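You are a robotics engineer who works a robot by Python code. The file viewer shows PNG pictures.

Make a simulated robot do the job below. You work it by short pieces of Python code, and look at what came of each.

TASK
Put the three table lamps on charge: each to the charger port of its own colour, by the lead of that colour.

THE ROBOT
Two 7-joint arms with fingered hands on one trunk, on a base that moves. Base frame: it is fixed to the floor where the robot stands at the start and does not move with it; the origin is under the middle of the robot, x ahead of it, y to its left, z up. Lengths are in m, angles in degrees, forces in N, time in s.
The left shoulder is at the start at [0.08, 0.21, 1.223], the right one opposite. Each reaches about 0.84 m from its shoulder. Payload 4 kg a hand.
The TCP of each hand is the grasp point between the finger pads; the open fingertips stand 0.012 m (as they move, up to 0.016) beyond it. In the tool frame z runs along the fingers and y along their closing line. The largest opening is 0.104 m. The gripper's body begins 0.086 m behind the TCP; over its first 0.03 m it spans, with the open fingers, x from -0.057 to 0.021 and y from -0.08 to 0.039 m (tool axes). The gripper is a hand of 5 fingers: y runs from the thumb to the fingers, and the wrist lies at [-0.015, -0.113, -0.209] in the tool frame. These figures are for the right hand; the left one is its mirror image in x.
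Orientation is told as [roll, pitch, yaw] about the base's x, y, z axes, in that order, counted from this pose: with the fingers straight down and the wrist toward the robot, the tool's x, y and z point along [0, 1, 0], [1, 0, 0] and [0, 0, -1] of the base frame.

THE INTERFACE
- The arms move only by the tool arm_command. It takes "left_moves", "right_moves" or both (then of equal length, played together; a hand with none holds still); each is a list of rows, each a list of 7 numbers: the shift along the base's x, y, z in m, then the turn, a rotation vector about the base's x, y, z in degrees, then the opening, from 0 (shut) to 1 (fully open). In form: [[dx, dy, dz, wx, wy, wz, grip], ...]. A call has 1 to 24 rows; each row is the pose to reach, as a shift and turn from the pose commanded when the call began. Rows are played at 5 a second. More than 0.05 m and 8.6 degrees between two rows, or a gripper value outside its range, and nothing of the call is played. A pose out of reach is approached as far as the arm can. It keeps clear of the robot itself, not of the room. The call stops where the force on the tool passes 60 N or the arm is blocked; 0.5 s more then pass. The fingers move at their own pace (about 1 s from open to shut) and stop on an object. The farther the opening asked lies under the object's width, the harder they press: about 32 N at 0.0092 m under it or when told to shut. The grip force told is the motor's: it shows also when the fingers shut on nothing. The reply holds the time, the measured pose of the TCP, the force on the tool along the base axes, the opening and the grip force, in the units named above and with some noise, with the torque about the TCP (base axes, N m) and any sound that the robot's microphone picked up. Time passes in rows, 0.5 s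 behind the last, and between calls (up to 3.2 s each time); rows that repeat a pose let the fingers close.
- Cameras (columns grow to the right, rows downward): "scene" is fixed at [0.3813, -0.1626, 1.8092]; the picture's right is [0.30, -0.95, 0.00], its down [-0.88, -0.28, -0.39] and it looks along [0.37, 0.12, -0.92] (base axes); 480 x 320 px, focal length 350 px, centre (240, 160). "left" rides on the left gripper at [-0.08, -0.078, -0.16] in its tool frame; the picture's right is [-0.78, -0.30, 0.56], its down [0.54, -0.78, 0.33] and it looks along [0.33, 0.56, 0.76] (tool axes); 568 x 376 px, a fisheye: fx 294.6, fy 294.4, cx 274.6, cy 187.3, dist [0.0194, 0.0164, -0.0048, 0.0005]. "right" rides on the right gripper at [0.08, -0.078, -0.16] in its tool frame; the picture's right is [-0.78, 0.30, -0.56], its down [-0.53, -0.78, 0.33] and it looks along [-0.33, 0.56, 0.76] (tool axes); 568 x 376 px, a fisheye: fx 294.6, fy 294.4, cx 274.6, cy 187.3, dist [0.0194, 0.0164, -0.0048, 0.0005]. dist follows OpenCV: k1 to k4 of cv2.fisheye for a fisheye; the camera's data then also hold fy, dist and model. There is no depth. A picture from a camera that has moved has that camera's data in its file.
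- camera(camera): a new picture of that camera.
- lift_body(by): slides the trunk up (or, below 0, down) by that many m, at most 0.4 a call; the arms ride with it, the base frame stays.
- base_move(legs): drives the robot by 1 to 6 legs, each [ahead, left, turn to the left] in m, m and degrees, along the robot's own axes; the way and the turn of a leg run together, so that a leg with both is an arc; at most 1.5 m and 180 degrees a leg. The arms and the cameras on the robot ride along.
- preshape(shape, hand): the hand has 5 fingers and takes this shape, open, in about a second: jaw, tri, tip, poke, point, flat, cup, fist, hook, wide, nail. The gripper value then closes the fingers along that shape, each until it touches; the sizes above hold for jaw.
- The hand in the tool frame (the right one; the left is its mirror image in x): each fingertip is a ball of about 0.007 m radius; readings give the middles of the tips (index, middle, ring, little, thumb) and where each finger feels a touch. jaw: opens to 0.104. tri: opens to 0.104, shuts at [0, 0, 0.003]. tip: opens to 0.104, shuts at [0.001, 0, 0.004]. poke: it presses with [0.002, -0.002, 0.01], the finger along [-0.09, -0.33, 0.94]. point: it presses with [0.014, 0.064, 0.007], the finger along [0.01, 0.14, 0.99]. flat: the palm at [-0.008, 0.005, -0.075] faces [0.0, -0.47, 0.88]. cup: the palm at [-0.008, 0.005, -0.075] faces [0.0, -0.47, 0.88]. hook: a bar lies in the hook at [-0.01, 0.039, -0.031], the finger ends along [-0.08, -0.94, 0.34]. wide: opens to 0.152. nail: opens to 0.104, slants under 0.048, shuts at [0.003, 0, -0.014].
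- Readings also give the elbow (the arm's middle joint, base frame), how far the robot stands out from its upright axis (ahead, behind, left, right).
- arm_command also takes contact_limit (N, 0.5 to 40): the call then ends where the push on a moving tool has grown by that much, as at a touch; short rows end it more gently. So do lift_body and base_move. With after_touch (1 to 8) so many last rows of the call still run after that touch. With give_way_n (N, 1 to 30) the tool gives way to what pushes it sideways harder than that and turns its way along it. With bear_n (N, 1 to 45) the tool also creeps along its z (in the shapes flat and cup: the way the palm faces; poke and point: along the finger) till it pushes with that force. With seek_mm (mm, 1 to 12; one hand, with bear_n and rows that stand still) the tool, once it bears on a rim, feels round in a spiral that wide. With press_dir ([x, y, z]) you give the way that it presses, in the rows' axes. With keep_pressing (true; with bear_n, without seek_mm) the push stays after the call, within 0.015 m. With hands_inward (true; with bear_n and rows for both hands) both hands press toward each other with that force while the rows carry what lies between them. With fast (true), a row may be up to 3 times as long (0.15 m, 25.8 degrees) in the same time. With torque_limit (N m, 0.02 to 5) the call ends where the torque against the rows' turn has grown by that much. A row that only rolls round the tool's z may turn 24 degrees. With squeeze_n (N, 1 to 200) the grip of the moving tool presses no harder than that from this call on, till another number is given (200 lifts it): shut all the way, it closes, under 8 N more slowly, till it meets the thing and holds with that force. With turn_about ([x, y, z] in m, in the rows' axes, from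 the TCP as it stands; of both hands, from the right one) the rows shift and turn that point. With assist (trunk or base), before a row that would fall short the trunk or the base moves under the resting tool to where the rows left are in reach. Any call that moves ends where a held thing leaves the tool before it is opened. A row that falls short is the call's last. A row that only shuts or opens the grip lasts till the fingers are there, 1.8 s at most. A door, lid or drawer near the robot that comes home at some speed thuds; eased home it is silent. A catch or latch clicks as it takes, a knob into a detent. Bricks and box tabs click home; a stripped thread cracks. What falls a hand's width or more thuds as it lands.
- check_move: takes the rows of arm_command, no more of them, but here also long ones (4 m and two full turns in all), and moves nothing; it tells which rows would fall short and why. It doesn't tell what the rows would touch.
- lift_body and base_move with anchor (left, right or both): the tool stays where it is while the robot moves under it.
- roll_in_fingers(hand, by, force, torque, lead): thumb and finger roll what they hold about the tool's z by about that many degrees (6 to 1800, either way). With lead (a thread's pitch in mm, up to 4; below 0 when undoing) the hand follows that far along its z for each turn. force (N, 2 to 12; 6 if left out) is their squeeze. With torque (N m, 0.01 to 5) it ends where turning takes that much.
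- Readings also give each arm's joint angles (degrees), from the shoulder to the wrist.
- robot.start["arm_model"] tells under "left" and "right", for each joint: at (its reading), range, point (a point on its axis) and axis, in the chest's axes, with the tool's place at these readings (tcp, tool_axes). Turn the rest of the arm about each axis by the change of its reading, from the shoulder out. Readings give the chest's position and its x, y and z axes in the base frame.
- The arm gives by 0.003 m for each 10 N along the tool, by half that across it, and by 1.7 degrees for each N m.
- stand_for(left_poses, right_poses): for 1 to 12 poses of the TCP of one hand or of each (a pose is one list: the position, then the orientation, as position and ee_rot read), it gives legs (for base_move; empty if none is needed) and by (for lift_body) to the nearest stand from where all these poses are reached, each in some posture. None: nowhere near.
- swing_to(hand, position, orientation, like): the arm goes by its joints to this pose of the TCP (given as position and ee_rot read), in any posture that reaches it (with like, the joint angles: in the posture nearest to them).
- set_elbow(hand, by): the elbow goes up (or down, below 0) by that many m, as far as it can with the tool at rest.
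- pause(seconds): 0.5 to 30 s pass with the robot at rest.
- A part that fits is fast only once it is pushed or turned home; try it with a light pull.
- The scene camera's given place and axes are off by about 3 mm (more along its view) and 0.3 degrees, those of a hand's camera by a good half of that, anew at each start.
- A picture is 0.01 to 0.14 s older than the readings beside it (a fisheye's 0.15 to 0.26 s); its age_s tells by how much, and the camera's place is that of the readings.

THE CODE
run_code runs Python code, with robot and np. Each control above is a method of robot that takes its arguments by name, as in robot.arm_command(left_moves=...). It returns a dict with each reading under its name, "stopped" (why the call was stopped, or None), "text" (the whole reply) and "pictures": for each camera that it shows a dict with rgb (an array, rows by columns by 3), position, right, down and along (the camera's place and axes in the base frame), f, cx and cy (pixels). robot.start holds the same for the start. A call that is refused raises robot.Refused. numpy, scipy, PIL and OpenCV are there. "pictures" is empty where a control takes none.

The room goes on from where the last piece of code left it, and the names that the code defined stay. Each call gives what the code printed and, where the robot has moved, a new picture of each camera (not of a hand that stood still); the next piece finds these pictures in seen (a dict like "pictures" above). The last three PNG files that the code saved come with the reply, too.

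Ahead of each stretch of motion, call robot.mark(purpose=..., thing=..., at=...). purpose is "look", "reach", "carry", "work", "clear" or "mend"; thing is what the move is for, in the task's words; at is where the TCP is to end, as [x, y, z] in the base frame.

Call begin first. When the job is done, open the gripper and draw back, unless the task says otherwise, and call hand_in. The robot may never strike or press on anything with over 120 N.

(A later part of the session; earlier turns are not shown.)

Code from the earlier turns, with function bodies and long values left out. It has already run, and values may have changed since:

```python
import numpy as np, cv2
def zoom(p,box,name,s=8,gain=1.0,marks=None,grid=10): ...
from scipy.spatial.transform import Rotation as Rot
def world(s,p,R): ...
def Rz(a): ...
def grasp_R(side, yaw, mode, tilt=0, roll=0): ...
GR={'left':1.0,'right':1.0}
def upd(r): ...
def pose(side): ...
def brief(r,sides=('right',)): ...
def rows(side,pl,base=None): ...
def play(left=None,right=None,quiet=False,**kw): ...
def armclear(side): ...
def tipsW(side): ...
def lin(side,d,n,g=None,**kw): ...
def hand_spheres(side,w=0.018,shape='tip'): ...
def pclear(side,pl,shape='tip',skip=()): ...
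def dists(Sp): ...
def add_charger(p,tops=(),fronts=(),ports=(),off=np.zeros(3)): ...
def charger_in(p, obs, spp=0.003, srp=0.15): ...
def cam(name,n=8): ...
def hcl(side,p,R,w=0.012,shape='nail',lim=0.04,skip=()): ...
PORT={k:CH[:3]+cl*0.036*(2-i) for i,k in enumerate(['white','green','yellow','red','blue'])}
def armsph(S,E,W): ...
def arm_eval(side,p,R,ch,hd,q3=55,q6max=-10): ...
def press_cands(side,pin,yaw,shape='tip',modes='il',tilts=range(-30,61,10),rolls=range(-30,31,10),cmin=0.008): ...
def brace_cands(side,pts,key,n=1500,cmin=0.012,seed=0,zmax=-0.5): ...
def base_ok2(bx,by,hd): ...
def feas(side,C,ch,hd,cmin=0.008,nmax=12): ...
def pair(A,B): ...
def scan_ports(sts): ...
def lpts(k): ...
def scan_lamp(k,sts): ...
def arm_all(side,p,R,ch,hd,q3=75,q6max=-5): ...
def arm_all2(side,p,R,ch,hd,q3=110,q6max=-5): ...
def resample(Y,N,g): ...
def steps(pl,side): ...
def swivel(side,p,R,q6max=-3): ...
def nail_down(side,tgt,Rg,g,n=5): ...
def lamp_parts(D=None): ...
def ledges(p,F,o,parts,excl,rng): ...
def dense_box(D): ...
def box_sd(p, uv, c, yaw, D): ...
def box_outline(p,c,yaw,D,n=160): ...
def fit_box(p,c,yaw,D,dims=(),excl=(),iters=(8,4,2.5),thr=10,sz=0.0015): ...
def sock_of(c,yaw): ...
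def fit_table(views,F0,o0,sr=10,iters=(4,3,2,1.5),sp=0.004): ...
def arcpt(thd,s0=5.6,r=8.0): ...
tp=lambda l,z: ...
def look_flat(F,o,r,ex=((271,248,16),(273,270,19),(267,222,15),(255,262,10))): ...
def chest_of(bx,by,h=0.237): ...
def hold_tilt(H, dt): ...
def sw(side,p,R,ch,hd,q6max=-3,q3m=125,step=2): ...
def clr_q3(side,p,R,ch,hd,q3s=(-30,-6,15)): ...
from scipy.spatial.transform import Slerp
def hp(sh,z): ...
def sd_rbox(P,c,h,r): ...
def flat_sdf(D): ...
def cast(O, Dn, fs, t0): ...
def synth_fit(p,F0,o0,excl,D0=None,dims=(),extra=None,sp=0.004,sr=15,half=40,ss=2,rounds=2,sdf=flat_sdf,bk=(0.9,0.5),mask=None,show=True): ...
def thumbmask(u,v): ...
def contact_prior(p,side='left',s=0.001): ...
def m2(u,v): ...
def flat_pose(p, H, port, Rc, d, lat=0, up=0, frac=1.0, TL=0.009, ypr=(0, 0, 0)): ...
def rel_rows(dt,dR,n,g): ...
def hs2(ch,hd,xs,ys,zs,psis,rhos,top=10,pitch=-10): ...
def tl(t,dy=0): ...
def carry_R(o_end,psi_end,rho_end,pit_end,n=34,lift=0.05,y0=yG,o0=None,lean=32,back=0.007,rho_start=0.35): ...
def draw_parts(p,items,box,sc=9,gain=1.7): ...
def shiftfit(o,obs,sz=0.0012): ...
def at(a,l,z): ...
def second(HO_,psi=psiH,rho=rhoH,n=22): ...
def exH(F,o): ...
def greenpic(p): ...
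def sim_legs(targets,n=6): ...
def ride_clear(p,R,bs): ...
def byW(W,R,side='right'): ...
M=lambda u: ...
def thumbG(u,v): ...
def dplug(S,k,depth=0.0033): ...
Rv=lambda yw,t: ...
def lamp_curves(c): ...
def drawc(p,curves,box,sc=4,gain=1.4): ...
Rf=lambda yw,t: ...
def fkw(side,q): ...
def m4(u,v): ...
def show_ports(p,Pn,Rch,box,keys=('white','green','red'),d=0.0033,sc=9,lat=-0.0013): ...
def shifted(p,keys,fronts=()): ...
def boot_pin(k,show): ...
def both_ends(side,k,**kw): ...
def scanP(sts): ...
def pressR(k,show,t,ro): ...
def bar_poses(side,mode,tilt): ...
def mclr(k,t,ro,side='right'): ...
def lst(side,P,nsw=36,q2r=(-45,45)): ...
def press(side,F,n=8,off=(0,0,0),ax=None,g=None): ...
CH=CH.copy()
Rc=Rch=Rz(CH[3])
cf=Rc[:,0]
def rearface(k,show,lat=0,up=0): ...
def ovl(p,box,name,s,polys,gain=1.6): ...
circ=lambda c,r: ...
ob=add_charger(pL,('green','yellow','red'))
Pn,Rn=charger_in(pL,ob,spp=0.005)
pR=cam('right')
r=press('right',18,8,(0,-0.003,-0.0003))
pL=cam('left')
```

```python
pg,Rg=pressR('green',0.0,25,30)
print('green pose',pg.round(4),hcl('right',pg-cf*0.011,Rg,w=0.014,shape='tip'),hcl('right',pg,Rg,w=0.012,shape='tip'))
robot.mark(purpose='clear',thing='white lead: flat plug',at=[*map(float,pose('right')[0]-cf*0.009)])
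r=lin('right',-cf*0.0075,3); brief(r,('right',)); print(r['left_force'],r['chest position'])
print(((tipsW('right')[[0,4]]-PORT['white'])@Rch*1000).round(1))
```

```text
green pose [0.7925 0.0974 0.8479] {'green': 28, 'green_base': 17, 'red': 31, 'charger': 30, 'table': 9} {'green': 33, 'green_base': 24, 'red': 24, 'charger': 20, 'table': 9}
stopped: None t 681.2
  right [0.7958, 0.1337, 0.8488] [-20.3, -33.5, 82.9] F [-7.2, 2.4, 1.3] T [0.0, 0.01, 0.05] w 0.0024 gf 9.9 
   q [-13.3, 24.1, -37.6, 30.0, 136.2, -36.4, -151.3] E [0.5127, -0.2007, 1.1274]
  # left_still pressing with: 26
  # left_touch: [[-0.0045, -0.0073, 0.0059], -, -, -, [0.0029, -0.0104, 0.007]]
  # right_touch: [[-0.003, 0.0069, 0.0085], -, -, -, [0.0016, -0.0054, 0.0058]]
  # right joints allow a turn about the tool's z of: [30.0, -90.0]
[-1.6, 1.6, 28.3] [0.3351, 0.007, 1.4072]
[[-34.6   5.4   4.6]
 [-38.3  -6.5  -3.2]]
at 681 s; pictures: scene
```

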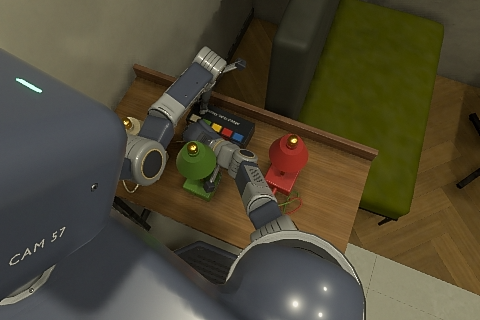

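```python
pr_,Rr_=pose('right'); base=(pr_+cf*0.004,Rr_)   # commanded pose lies about 4 mm deeper
gh=pg+Rch@np.array([-0.0105,-0.0035,0.001])
sl=Slerp([0,1],Rot.from_matrix([Rr_,Rg]))
d=(gh-pr_)@Rch; print(d)
W=[(0.0005,0,0,0,0.0),(-0.0005,0,0,0,0.10),(-0.004,0,0.0005,0,0.10),(-0.008,0,0.003,0,0.10),(-0.0095,-0.001,0.011,0.1,0.11),(-0.0095,-0.006,0.020,0.3,0.12),(-0.0095,-0.018,0.023,0.6,0.13),(d[0],d[1]+0.008,0.023,0.85,0.13),(d[0],d[1],0.020,1,0.13)]
pl=[(pr_+Rch@np.array(w[:3]),sl(w[3]).as_matrix(),w[4]) for w in W]
pclear('right',pl,skip=('table',))
print(robot.check_move(right_moves=rows('right',pl,base))['text'][:400])
```

```text
[-0.0086 -0.0399  0.0001]
right 9 14:green 14:green 16:green 19:green 16:green 8:green 7:green 11:green 15:green
every row is in reach
right fingertips at the last pose, as now bent (base frame): [[0.784, 0.101, 0.868], [0.761, 0.066, 0.917], [0.772, 0.055, 0.927], [0.779, 0.048, 0.935], [0.779, 0.089, 0.862]]
at 681 s; pictures: scene
```

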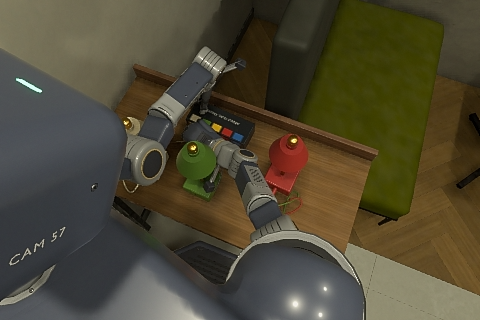

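```python
def worst(side,p,R,w=0.013,shape='tip',keys=('green','red','green_base')):
    S=hand_spheres(side,w,shape); Sp=world(S,p,R); D=dists(Sp)
    return [(k,int(D[k].min()*1000),S[D[k].argmin()].round(3).tolist(),Sp[D[k].argmin()][:3].round(3).tolist()) for k in keys]
for x in worst('right',*pl[6][:2]): print(x)
for yaw in (0,3,6):
  for t,ro in ((20,33),(23,31),(25,30),(20,38),(25,36),(15,33)):
    R=Rz(yaw)@grasp_R('right',CH[3],'l',t,ro); o=[]
    for l,z in ((-0.001,0.011),(-0.006,0.019),(-0.018,0.021),(-0.032,0.021),(-0.04,0.018)):
        D=hcl('right',pr_+Rch@np.array([-0.0095,l,z]),R,shape='tip',lim=0.1); o.append((min(D['green'],D['green_base']),D['red']))
    print(yaw,t,ro,o)
```

```text
('green', 7, [-0.015, -0.085, -0.172, 0.04], [0.709, -0.032, 0.967])
('red', 27, [-0.015, -0.113, -0.209, 0.045], [0.689, -0.071, 0.982])
('green_base', 34, [0.001, -0.042, -0.063, 0.016], [0.75, 0.055, 0.899])
0 20 33 [(14, 35), (10, 29), (16, 19), (22, 10), (29, 6)]
0 23 31 [(5, 44), (2, 38), (7, 29), (14, 19), (21, 15)]
0 25 30 [(0, 50), (-1, 45), (2, 36), (10, 26), (17, 22)]
0 20 38 [(23, 38), (25, 31), (29, 22), (30, 14), (28, 13)]
0 25 36 [(20, 51), (16, 44), (20, 35), (26, 27), (24, 25)]
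0 15 33 [(18, 23), (17, 17), (22, 6), (29, -3), (35, -7)]
3 20 33 [(19, 28), (16, 21), (21, 11), (27, 1), (33, -1)]
3 23 31 [(11, 36), (7, 29), (12, 20), (19, 10), (25, 6)]
3 25 30 [(5, 41), (2, 36), (7, 26), (15, 16), (21, 12)]
3 20 38 [(25, 31), (29, 23), (33, 14), (33, 7), (31, 6)]
3 25 36 [(20, 42), (20, 35), (24, 26), (29, 18), (27, 16)]
3 15 33 [(21, 18), (24, 10), (27, 0), (34, -10), (38, -14)]
6 20 33 [(23, 21), (22, 14), (26, 4), (32, -5), (38, -9)]
6 23 31 [(15, 28), (12, 21), (17, 11), (24, 1), (30, -2)]
6 25 30 [(11, 33), (7, 27), (13, 17), (19, 7), (26, 3)]
6 20 38 [(25, 25), (32, 17), (36, 8), (36, 1), (34, 1)]
6 25 36 [(20, 34), (25, 27), (28, 18), (32, 10), (30, 8)]
6 15 33 [(25, 13), (30, 5), (33, -5), (37, -16), (40, -19)]
at 681 s; pictures: none, as the robot has not moved
```

```python
pg,Rg=pressR('green',0.0,25,32); gh=pg+Rch@np.array([-0.0105,-0.0035,0.001]); d=(gh-pr_)@Rch
GRr=lambda t,ro: grasp_R('right',CH[3],'l',t,ro)
W=[(0.0005,0,0,Rr_,0.0),(-0.0005,0,0,Rr_,0.10),(-0.004,0,0.0005,Rr_,0.10),(-0.008,0,0.003,GRr(20,34),0.10),(-0.0095,-0.001,0.011,GRr(21,36),0.11),(-0.0095,-0.006,0.020,GRr(22,37),0.12),(-0.0095,-0.018,0.023,GRr(24,37),0.13),(d[0],d[1]+0.008,0.022,GRr(25,35),0.13),(d[0],d[1],0.019,GRr(25,33),0.13)]
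pl=[(pr_+Rch@np.array(w[:3]),w[3],w[4]) for w in W]
pclear('right',pl,skip=('table',)); print(hcl('right',gh,Rg,shape='tip'),hcl('right',pg,Rg,shape='tip'))
rw=rows('right',pl,base); t=robot.check_move(right_moves=rw)['text']; print(t[:100])
if t.startswith('every row'):
    robot.mark(purpose='mend',thing='green lead: flat plug, skewed in its port',at=[*map(float,pl[-1][0])])
    r=upd(robot.arm_command(right_moves=rw)); GR['right']=0.13; brief(r,('right',)); print(r['left_force']); armclear('right')
    print(((tipsW('right')[[0,4]]-PORT['green'])@Rch*1000).round(1))
    pL=cam('left'); pR=cam('right')
    ovl(pL,(235,270,385,376),'a.png',8,[(rearface(k,sh)[:2],c) for k in ('white','green') for sh,c in ((0.0,'cyan'),)],gain=1.5)
    zoom(pR,(190,190,370,350),'b.png',s=6,gain=2.2)
```

```text
right 9 14:green 14:green 16:green 19:green 22:green 20:green 22:green 23:green 21:red
{'green': 30, 'green_base': 16, 'red': 30, 'charger': 30, 'table': 10} {'green': 39, 'green_base': 21, 'red': 26, 'charger': 20, 'table': 9}
every row is in reach
right fingertips at the last pose, as now bent (base frame): [[0.784, 0.101, 0
stopped: None t 684.1
  right [0.7813, 0.0934, 0.8674] [-24.8, -32.9, 81.1] F [0.1, -0.1, 0.2] T [0.0, -0.01, 0.0] w 0.0141 gf 0.1 
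   q [2.3, 11.4, -39.7, 49.4, 118.3, -32.8, -144.8] E [0.4463, -0.2238, 1.1107]
  # left_still pressing with: 26
  # left_touch: [[-0.0052, -0.0063, 0.0062], -, -, -, -]
  # right joints allow a turn about the tool's z of: [30.0, -110.0]
[-1.0, 3.7, 26.2]
right arm {'green': 51, 'red': 14, 'red_base': 74}
right hand {'green': 24, 'green_base': 27, 'red': 22, 'charger': 34, 'table': 26}
[[-41.3   4.3  26.8]
 [-42.8 -18.7  12.4]]
at 684 s; pictures: scene, right, a.png, b.png
```

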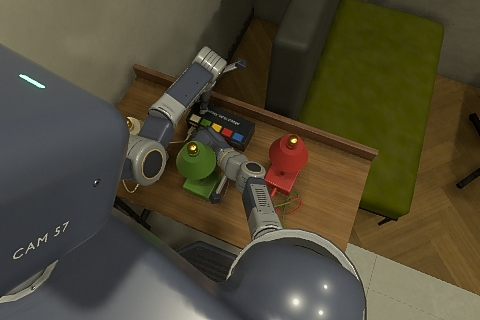

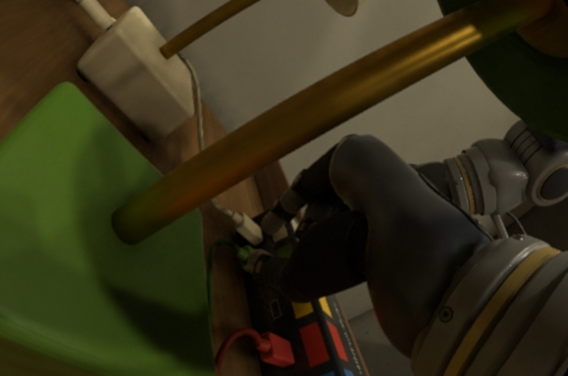

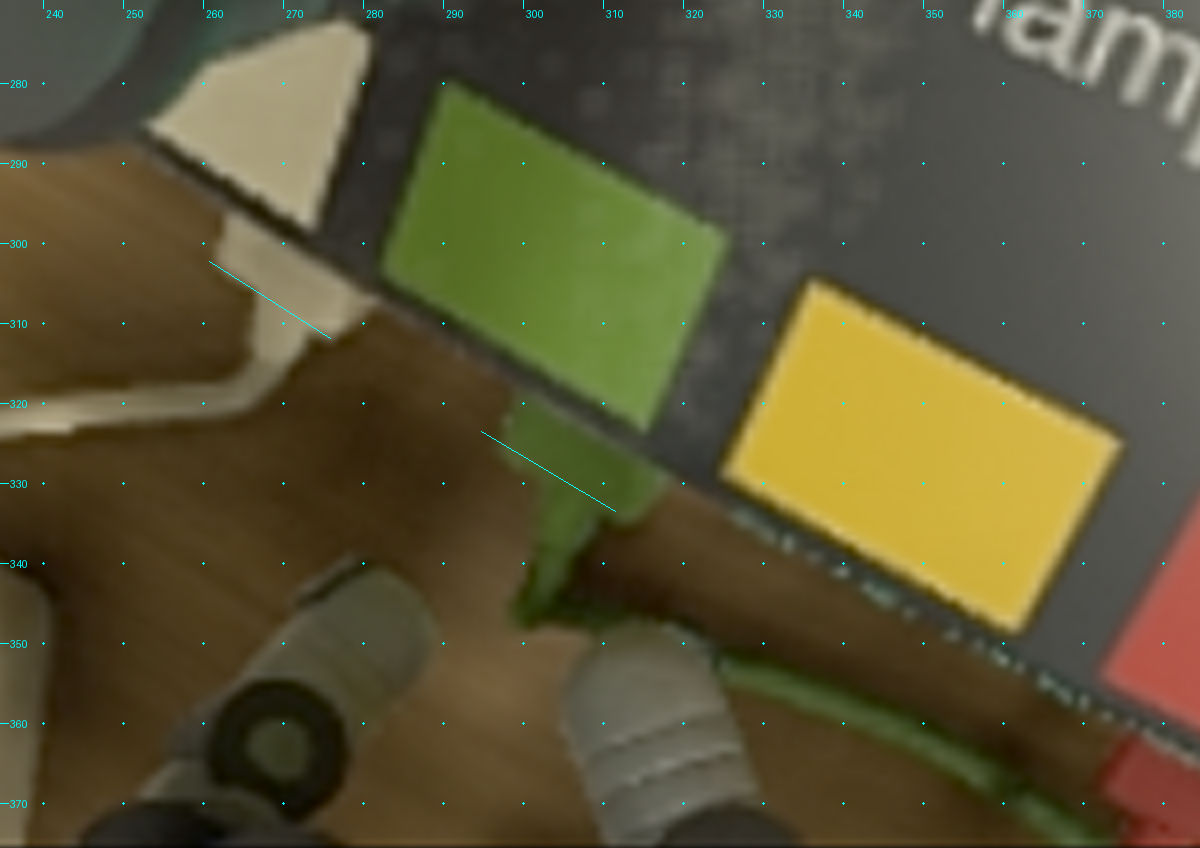

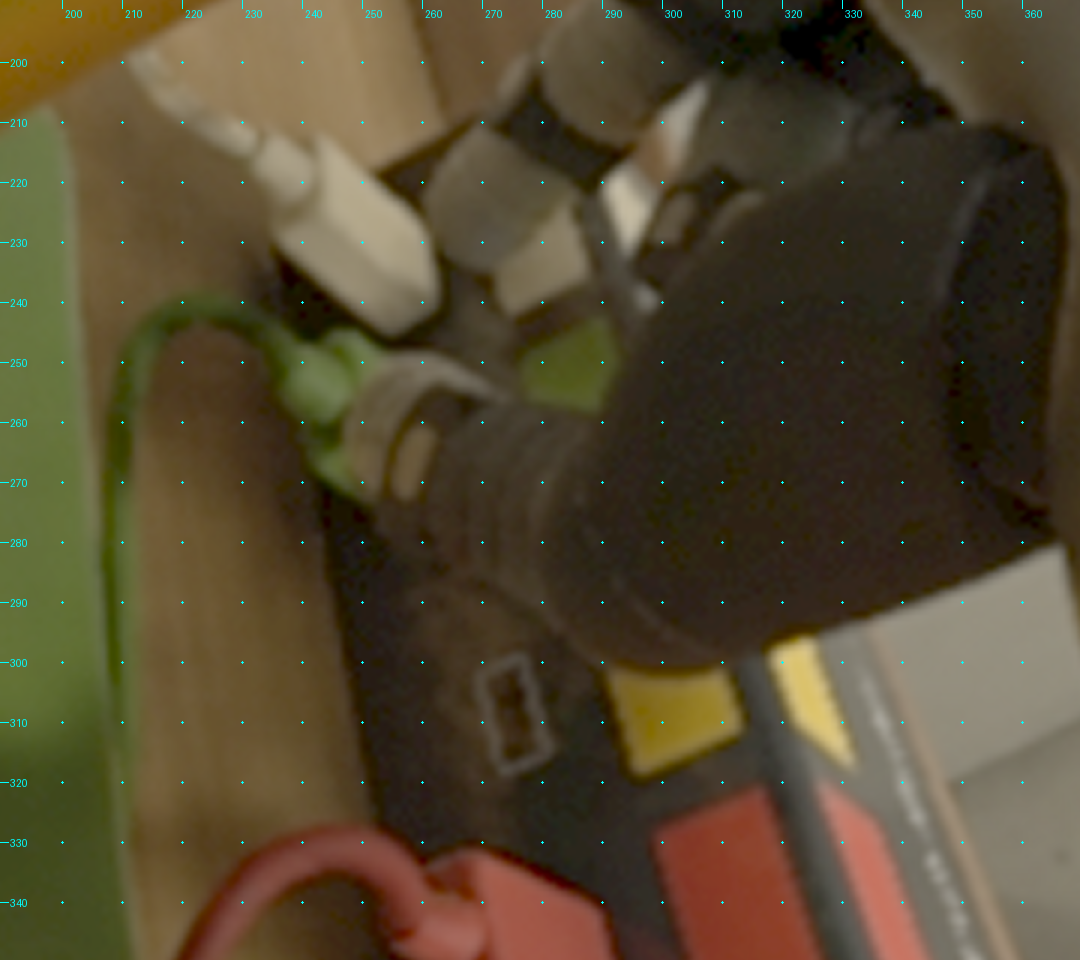

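```python
T=(tipsW('right')[[0,4]].mean(0)-PORT['green'])@Rch
dd=Rch@(np.array([-0.040,-0.0032,0.0])-T); print(dd@Rch)
pr_,Rr_=pose('right')
pl=[(pr_+dd*[1,1,0]*a+dd*[0,0,1]*b,Slerp([0,1],Rot.from_matrix([Rr_,GRr(25,31)]))(b).as_matrix(),0.13) for a,b in ((0.5,0.2),(0.8,0.5),(0.95,0.8),(1,1))]
pclear('right',pl)
r=play(right=pl,contact_limit=4)
if not r['stopped']:
    r=upd(robot.arm_command(right_moves=[[0,0,0,0,0,0,0]]*2,squeeze_n=10)); GR['right']=0.0; brief(r,('right',))
print(((tipsW('right')[[0,4]]-PORT['green'])@Rch*1000).round(1)); armclear('right')
pL=cam('left'); ovl(pL,(235,270,385,376),'a.png',8,[(rearface(k,sh)[:2],c) for k in ('white','green') for sh,c in ((0.0,'cyan'),)],gain=1.5)
```

```text
[ 0.0021  0.004  -0.0196]
right 4 23:red 18:table 12:table 8:table
stopped: None t 685.7
  right [0.7851, 0.0962, 0.8469] [-25.1, -30.7, 81.9] F [-0.5, 0.1, 0.4] T [-0.01, 0.05, -0.01] w 0.0141 gf 0.1 
   q [-3.2, 14.5, -37.8, 43.0, 124.1, -31.9, -150.1] E [0.4627, -0.2199, 1.1137]
  # left_still pressing with: 26
  # left_touch: [[-0.0052, -0.0074, 0.0063], -, -, -, -]
  # right joints allow a turn about the tool's z of: [30.0, -110.0]
stopped: None t 687.4
  right [0.7833, 0.0973, 0.8474] [-25.1, -30.8, 81.9] F [-3.9, 0.0, -0.8] T [-0.04, 0.05, 0.02] w 0.0 gf 4.3 
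   q [-3.3, 14.5, -37.8, 43.0, 124.2, -32.0, -150.1] E [0.4627, -0.2199, 1.1137]
  # left_mean force: [-0.86, 3.39, 26.49]
  # left_still pressing with: 26
  # left_touch: [[-0.0048, -0.007, 0.0064], -, -, -, -]
  # right_mean force: [0.21, -0.12, 0.35]
  # right_touch: [[0.0022, 0.0034, 0.0051], -, -, -, [-0.0002, -0.0026, 0.005]]
  # right joints allow a turn about the tool's z of: [30.0, -110.0]
[[-45.4   2.3   0.4]
 [-42.1  -9.7  -2.8]]
right arm {'green': 48, 'green_base': 77, 'red': 19, 'red_base': 65}
right hand {'green': 31, 'green_base': 17, 'red': 30, 'charger': 28, 'table': 7}
at 688 s; pictures: scene, right, a.png
```

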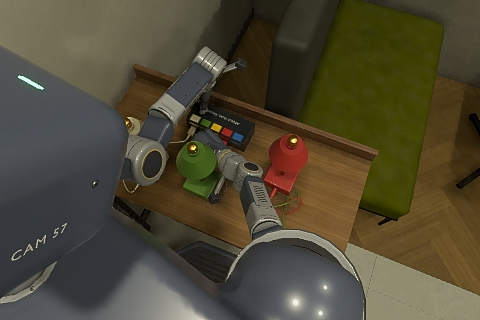

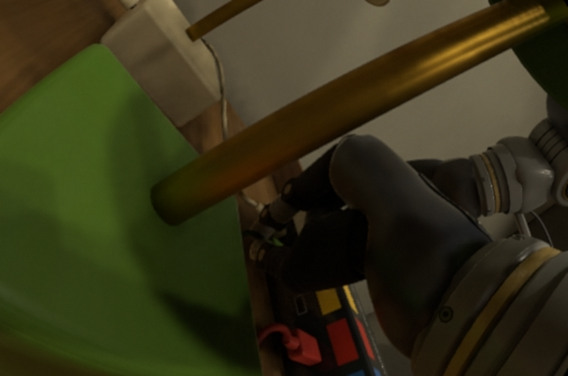

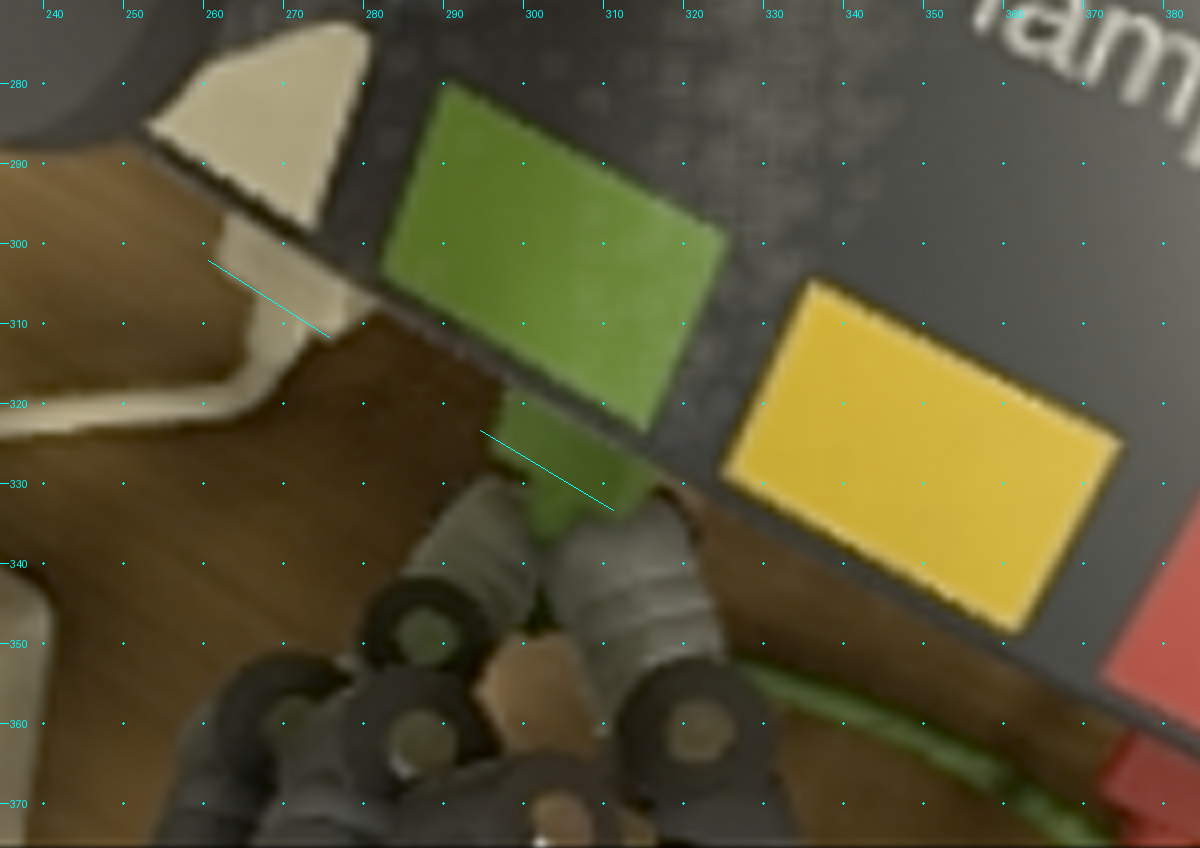

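```python
robot.mark(purpose='work',thing='green lead: flat plug, pressed square in the green port',at=[*map(float,pg)])
r=press('right',16,10,(0,0.002,0.001))
print(((tipsW('right')[[0,4]]-PORT['green'])@Rch*1000).round(1))
pL=cam('left')
ob=add_charger(pL,('green','yellow','red')); Pn,Rn=charger_in(pL,ob,spp=0.005)
ovl(pL,(250,285,340,360),'a.png',13,[(rearface(k,sh)[:2],c) for k in ('white','green') for sh,c in ((0.0,'cyan'),)],gain=1.5)
```

```text
heard None stop None went [6.5 3.1 0. ] F [-14.4  -1.8   2.7] w 0.0 [[0.0002, 0.001, 0.0068], None, None, None, [0.0026, -0.007, 0.006]] | other F [2.3, 1.7, 25.4]
[[-35.3   4.6   0.5]
 [-37.6  -8.6  -7.8]]
charger shift [-0.66 -0.68 -0.82 -0.03  0.02 -0.03] sd [0.22 0.13 0.31 0.14 0.15 0.13]
at 690 s; pictures: scene, right, a.png
```

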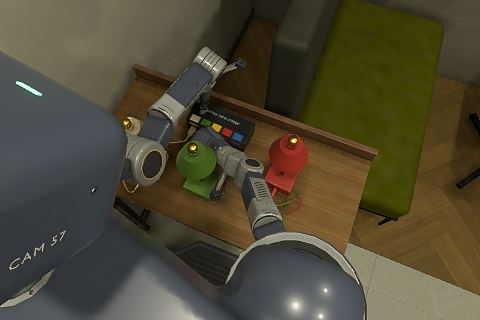

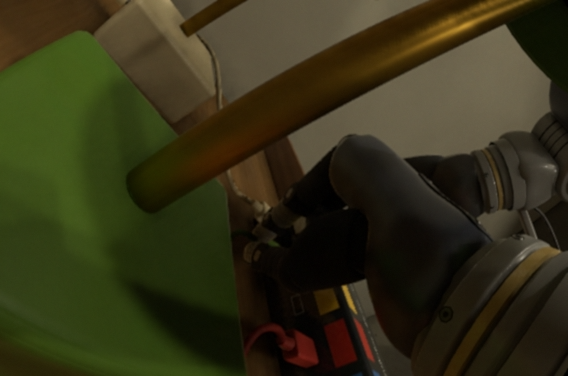

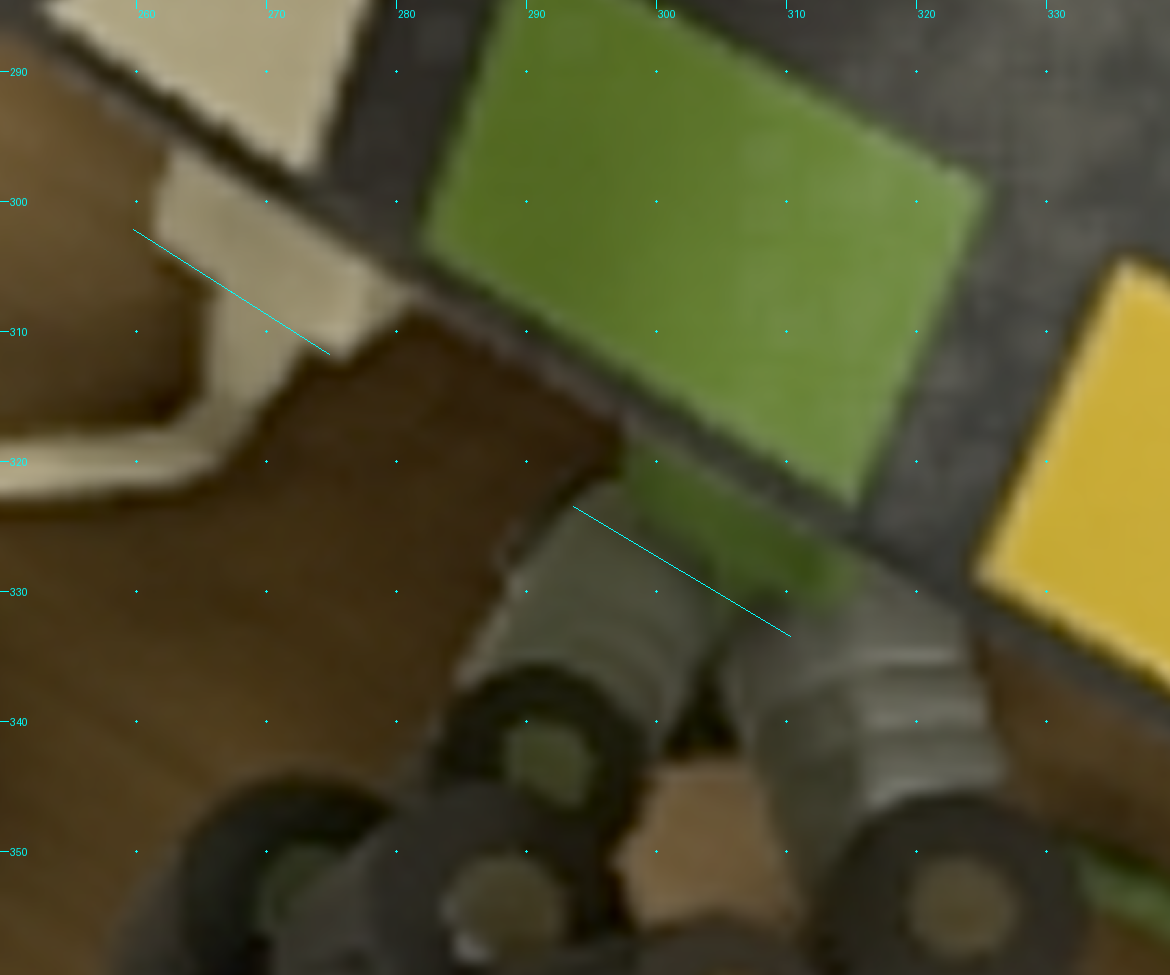

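```python
r=press('right',16,8,(0,0.0002,0.0035))
print(((tipsW('right')[[0,4]]-PORT['green'])@Rch*1000).round(1))
pL=cam('left')
ovl(pL,(250,285,340,360),'a.png',13,[(rearface(k,sh)[:2],c) for k in ('white','green') for sh,c in ((0.0,'cyan'),)],gain=1.5)
```

```text
heard None stop None went [-0.2 -1.1  2.9] F [-16.4  -1.7   2.4] w 0.0 [[-0.0002, 0.002, 0.0068], None, None, None, [0.0043, -0.0069, 0.0056]] | other F [1.5, 2.1, 26.1]
[[-36.7   2.7   3.7]
 [-38.5  -8.9  -5.5]]
at 692 s; pictures: scene, right, a.png
```

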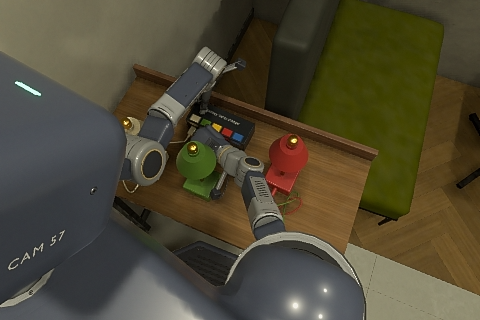

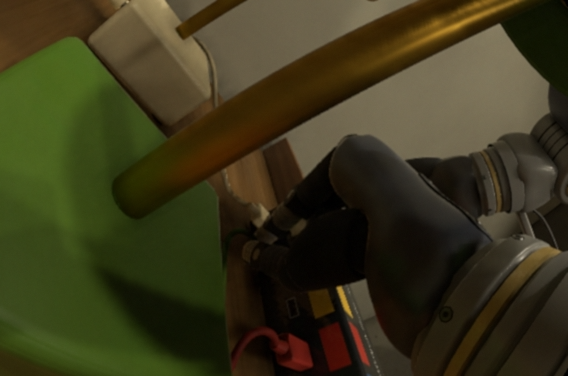

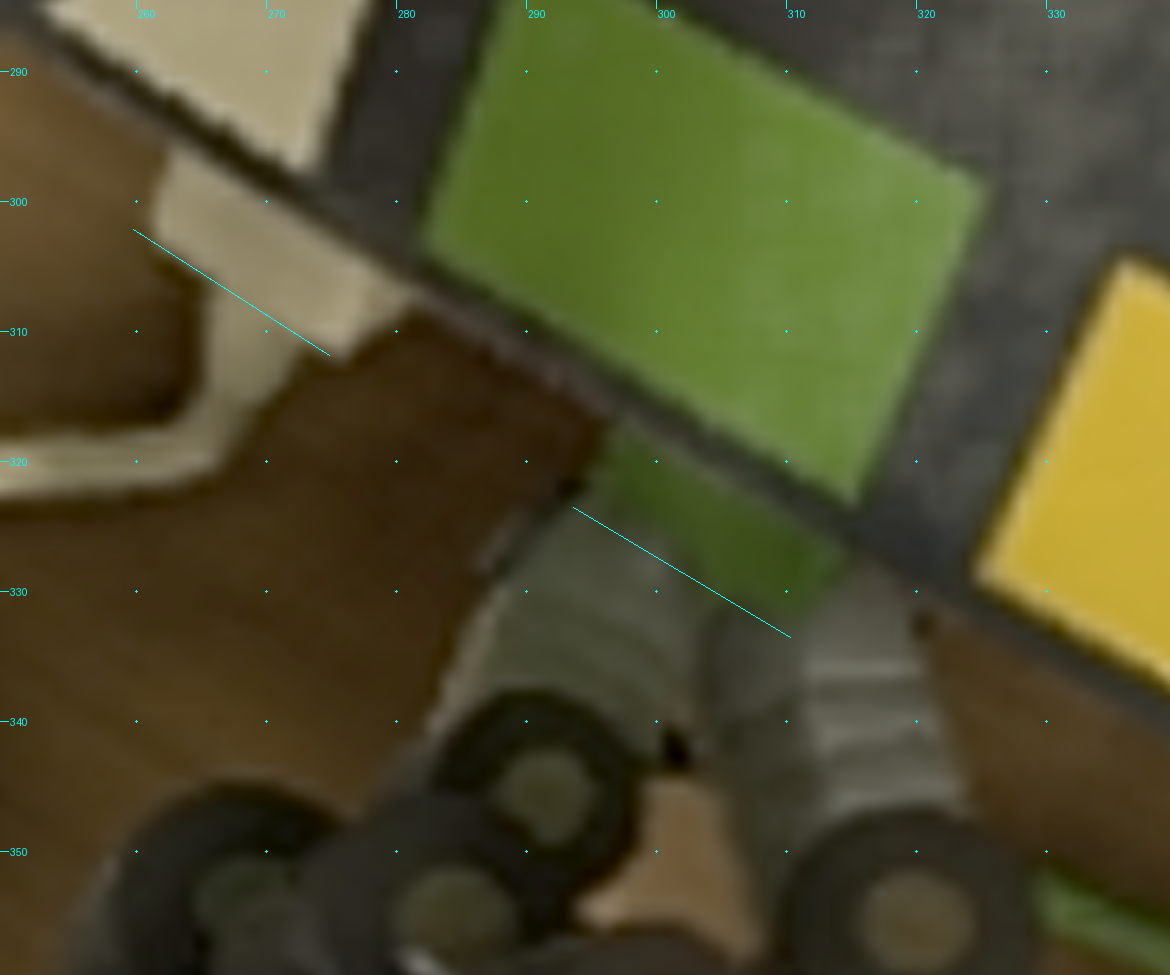

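```python
import linecache,re
ks=sorted([k for k in linecache.cache if re.match(r'code\d+',k)],key=lambda k:int(k[4:]))
print(len(ks),ks[:3],ks[-3:])
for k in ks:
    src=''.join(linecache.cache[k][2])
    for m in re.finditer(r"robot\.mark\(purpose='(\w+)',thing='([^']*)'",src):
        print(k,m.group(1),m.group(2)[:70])
```

```text
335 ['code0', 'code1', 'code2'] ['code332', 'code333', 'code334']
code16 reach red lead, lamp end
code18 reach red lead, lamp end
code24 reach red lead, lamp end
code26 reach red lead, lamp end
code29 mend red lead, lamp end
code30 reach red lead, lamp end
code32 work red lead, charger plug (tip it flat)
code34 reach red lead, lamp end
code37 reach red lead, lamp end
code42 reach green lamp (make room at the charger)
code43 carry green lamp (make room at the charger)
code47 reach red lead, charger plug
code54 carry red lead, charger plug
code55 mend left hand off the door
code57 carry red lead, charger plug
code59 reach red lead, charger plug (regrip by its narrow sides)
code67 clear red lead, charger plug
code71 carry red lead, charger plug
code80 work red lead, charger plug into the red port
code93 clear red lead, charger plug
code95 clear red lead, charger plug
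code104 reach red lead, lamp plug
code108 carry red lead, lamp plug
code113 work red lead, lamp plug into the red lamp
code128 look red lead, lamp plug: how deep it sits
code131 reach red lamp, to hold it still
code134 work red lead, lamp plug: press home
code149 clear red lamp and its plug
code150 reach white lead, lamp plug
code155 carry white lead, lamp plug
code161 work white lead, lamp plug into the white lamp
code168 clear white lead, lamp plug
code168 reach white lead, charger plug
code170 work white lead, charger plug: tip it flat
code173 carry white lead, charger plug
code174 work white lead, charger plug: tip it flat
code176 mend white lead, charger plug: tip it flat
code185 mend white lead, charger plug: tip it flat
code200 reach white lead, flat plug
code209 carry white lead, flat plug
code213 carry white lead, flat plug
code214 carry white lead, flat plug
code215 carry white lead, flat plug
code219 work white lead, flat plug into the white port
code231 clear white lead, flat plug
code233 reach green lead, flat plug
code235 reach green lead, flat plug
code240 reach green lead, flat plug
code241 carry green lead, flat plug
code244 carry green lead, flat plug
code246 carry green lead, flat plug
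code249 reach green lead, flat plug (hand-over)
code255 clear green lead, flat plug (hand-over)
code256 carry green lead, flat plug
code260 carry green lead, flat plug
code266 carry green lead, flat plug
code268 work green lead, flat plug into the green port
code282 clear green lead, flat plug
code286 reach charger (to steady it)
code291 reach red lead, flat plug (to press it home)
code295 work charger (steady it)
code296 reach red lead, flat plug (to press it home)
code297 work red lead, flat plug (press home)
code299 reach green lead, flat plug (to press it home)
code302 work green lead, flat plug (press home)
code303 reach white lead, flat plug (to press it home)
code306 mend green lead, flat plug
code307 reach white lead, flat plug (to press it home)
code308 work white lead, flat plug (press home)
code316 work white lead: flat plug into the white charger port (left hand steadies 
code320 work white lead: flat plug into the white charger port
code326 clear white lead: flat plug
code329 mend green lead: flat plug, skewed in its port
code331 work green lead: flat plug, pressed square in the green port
at 692 s; pictures: none, as the robot has not moved
```

```python
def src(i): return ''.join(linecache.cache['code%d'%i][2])
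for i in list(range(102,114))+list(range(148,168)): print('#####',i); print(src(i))
```

```text
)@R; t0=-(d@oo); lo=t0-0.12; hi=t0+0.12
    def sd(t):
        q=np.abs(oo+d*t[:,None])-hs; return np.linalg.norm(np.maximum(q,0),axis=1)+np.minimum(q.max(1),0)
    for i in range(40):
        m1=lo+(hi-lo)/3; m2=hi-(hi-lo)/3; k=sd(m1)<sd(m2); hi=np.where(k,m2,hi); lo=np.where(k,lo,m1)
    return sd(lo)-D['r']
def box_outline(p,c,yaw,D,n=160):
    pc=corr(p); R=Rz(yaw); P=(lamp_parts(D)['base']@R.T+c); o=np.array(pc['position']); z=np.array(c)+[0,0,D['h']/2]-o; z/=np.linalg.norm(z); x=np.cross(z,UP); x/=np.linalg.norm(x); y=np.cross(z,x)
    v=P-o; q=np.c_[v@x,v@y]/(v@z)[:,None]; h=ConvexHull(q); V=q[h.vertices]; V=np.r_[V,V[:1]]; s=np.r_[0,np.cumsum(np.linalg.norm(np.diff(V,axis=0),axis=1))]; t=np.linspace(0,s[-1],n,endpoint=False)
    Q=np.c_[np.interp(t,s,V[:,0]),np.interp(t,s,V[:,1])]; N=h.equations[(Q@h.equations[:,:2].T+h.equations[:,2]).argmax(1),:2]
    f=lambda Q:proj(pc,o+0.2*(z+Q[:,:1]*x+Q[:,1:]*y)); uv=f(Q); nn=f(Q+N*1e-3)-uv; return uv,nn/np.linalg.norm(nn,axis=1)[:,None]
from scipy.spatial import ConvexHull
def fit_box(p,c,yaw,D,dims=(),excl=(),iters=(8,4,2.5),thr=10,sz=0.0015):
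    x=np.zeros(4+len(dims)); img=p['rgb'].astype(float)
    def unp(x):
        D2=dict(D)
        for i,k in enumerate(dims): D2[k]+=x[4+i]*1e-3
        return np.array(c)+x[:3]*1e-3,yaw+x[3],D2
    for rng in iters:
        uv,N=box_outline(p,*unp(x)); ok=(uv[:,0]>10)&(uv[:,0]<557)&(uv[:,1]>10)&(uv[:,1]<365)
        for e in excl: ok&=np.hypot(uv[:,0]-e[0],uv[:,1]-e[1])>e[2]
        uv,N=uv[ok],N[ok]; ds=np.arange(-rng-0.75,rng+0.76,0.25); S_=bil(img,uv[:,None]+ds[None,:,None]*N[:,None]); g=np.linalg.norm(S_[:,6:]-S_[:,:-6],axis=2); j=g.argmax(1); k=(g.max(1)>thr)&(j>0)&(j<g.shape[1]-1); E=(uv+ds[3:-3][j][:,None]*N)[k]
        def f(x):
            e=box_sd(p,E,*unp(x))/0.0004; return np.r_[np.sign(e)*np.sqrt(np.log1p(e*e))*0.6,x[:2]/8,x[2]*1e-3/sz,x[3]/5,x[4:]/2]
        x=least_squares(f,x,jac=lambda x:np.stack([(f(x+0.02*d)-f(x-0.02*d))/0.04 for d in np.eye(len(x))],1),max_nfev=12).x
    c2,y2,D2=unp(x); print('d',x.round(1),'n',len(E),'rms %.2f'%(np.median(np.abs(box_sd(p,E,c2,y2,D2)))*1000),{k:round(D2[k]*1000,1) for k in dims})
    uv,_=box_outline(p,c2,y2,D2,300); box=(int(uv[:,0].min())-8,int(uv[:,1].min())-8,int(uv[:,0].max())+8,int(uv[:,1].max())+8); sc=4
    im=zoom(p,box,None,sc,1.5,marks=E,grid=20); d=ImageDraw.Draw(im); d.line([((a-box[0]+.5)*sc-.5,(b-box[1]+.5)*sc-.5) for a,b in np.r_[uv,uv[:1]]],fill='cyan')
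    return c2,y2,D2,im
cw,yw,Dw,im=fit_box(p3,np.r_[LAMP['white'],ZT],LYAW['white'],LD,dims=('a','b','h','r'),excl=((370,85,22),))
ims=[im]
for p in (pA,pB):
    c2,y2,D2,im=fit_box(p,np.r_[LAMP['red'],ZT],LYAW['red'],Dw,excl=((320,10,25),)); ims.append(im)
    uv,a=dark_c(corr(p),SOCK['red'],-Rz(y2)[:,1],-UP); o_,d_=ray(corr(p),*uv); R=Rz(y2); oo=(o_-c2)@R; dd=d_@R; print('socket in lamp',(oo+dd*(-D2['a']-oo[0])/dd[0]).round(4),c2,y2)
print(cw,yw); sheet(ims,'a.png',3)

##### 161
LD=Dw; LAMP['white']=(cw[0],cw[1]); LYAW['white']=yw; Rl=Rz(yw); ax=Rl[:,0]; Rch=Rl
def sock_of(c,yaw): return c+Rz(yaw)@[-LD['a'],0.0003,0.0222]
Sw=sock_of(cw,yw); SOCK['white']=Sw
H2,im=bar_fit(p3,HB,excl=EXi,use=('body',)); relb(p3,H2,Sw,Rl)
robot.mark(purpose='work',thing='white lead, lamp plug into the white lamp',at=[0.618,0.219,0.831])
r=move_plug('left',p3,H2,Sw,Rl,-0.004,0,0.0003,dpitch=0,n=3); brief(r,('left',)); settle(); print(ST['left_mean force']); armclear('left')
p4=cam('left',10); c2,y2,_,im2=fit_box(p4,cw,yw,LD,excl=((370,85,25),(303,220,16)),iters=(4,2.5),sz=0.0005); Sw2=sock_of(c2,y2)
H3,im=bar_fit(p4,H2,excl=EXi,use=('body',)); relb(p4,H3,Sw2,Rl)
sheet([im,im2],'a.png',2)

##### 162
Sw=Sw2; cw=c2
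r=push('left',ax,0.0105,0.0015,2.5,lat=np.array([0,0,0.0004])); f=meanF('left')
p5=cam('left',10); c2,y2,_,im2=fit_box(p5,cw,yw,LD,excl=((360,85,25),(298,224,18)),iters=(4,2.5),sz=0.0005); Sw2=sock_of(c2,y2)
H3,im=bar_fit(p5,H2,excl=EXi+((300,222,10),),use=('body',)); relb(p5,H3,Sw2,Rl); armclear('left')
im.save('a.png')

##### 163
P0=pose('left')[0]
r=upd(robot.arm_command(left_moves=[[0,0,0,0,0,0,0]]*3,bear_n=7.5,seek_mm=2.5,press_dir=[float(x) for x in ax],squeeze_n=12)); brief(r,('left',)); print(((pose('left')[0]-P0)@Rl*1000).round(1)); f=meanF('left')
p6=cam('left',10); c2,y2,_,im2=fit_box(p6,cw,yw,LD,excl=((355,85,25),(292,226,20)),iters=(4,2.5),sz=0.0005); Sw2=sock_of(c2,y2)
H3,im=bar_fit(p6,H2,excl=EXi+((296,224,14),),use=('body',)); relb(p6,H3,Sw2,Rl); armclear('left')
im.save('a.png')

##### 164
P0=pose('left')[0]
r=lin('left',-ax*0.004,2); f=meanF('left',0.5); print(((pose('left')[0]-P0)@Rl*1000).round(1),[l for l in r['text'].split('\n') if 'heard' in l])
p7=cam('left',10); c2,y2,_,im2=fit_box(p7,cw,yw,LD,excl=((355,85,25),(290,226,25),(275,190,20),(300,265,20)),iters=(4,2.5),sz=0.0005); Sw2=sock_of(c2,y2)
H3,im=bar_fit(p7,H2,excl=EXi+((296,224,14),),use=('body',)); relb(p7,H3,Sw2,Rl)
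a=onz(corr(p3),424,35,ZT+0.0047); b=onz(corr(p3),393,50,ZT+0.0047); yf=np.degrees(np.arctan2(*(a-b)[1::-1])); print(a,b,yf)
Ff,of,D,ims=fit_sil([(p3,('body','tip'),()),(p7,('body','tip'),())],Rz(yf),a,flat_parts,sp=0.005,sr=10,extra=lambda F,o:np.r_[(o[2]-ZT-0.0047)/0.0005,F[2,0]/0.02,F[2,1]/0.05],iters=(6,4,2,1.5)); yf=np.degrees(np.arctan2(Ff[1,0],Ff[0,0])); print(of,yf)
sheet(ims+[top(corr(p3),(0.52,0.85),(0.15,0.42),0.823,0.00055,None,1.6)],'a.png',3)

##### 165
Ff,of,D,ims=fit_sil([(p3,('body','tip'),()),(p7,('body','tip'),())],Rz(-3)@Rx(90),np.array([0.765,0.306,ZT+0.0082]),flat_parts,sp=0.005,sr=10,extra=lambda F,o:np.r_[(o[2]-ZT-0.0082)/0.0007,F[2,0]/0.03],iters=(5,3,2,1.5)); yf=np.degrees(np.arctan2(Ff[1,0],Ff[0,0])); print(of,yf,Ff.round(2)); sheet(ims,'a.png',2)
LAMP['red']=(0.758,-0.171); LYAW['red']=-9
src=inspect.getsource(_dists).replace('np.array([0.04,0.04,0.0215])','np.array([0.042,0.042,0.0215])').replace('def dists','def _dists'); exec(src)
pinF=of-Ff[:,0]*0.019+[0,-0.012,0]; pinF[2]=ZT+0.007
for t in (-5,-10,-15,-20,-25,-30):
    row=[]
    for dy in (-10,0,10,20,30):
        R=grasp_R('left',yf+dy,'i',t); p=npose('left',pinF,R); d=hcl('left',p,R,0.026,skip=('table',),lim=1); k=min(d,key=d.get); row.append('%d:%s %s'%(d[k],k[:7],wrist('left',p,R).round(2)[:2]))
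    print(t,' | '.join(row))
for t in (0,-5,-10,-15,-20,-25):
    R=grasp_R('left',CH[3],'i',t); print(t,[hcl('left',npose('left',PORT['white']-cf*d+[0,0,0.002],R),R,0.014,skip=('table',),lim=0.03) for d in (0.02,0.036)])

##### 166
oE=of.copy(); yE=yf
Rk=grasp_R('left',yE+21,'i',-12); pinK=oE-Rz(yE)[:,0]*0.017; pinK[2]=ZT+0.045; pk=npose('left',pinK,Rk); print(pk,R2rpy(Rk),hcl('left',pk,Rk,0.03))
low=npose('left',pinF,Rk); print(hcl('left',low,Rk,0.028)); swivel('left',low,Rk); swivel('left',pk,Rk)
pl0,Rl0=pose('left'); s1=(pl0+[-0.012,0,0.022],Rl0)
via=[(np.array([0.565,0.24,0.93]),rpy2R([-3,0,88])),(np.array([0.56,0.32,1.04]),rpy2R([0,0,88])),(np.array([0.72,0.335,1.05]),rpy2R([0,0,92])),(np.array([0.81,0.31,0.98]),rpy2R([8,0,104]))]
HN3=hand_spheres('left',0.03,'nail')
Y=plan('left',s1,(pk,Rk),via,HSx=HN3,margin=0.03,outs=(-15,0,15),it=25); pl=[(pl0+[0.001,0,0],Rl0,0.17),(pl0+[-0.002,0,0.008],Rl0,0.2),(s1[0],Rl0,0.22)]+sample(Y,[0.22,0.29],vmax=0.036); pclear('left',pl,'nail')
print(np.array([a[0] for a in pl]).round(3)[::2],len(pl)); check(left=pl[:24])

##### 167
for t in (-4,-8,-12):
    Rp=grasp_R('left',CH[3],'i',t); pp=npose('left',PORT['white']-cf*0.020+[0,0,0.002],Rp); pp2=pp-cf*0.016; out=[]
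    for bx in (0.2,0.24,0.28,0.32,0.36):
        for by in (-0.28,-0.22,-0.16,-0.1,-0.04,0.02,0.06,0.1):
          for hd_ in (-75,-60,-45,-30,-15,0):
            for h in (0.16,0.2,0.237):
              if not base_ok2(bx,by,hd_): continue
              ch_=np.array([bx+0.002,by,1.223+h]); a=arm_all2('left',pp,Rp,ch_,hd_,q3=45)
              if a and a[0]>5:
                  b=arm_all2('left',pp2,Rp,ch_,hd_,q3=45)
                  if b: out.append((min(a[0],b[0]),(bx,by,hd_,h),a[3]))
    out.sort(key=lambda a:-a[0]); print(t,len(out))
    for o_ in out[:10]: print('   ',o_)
at 692 s; pictures: none, as the robot has not moved
```

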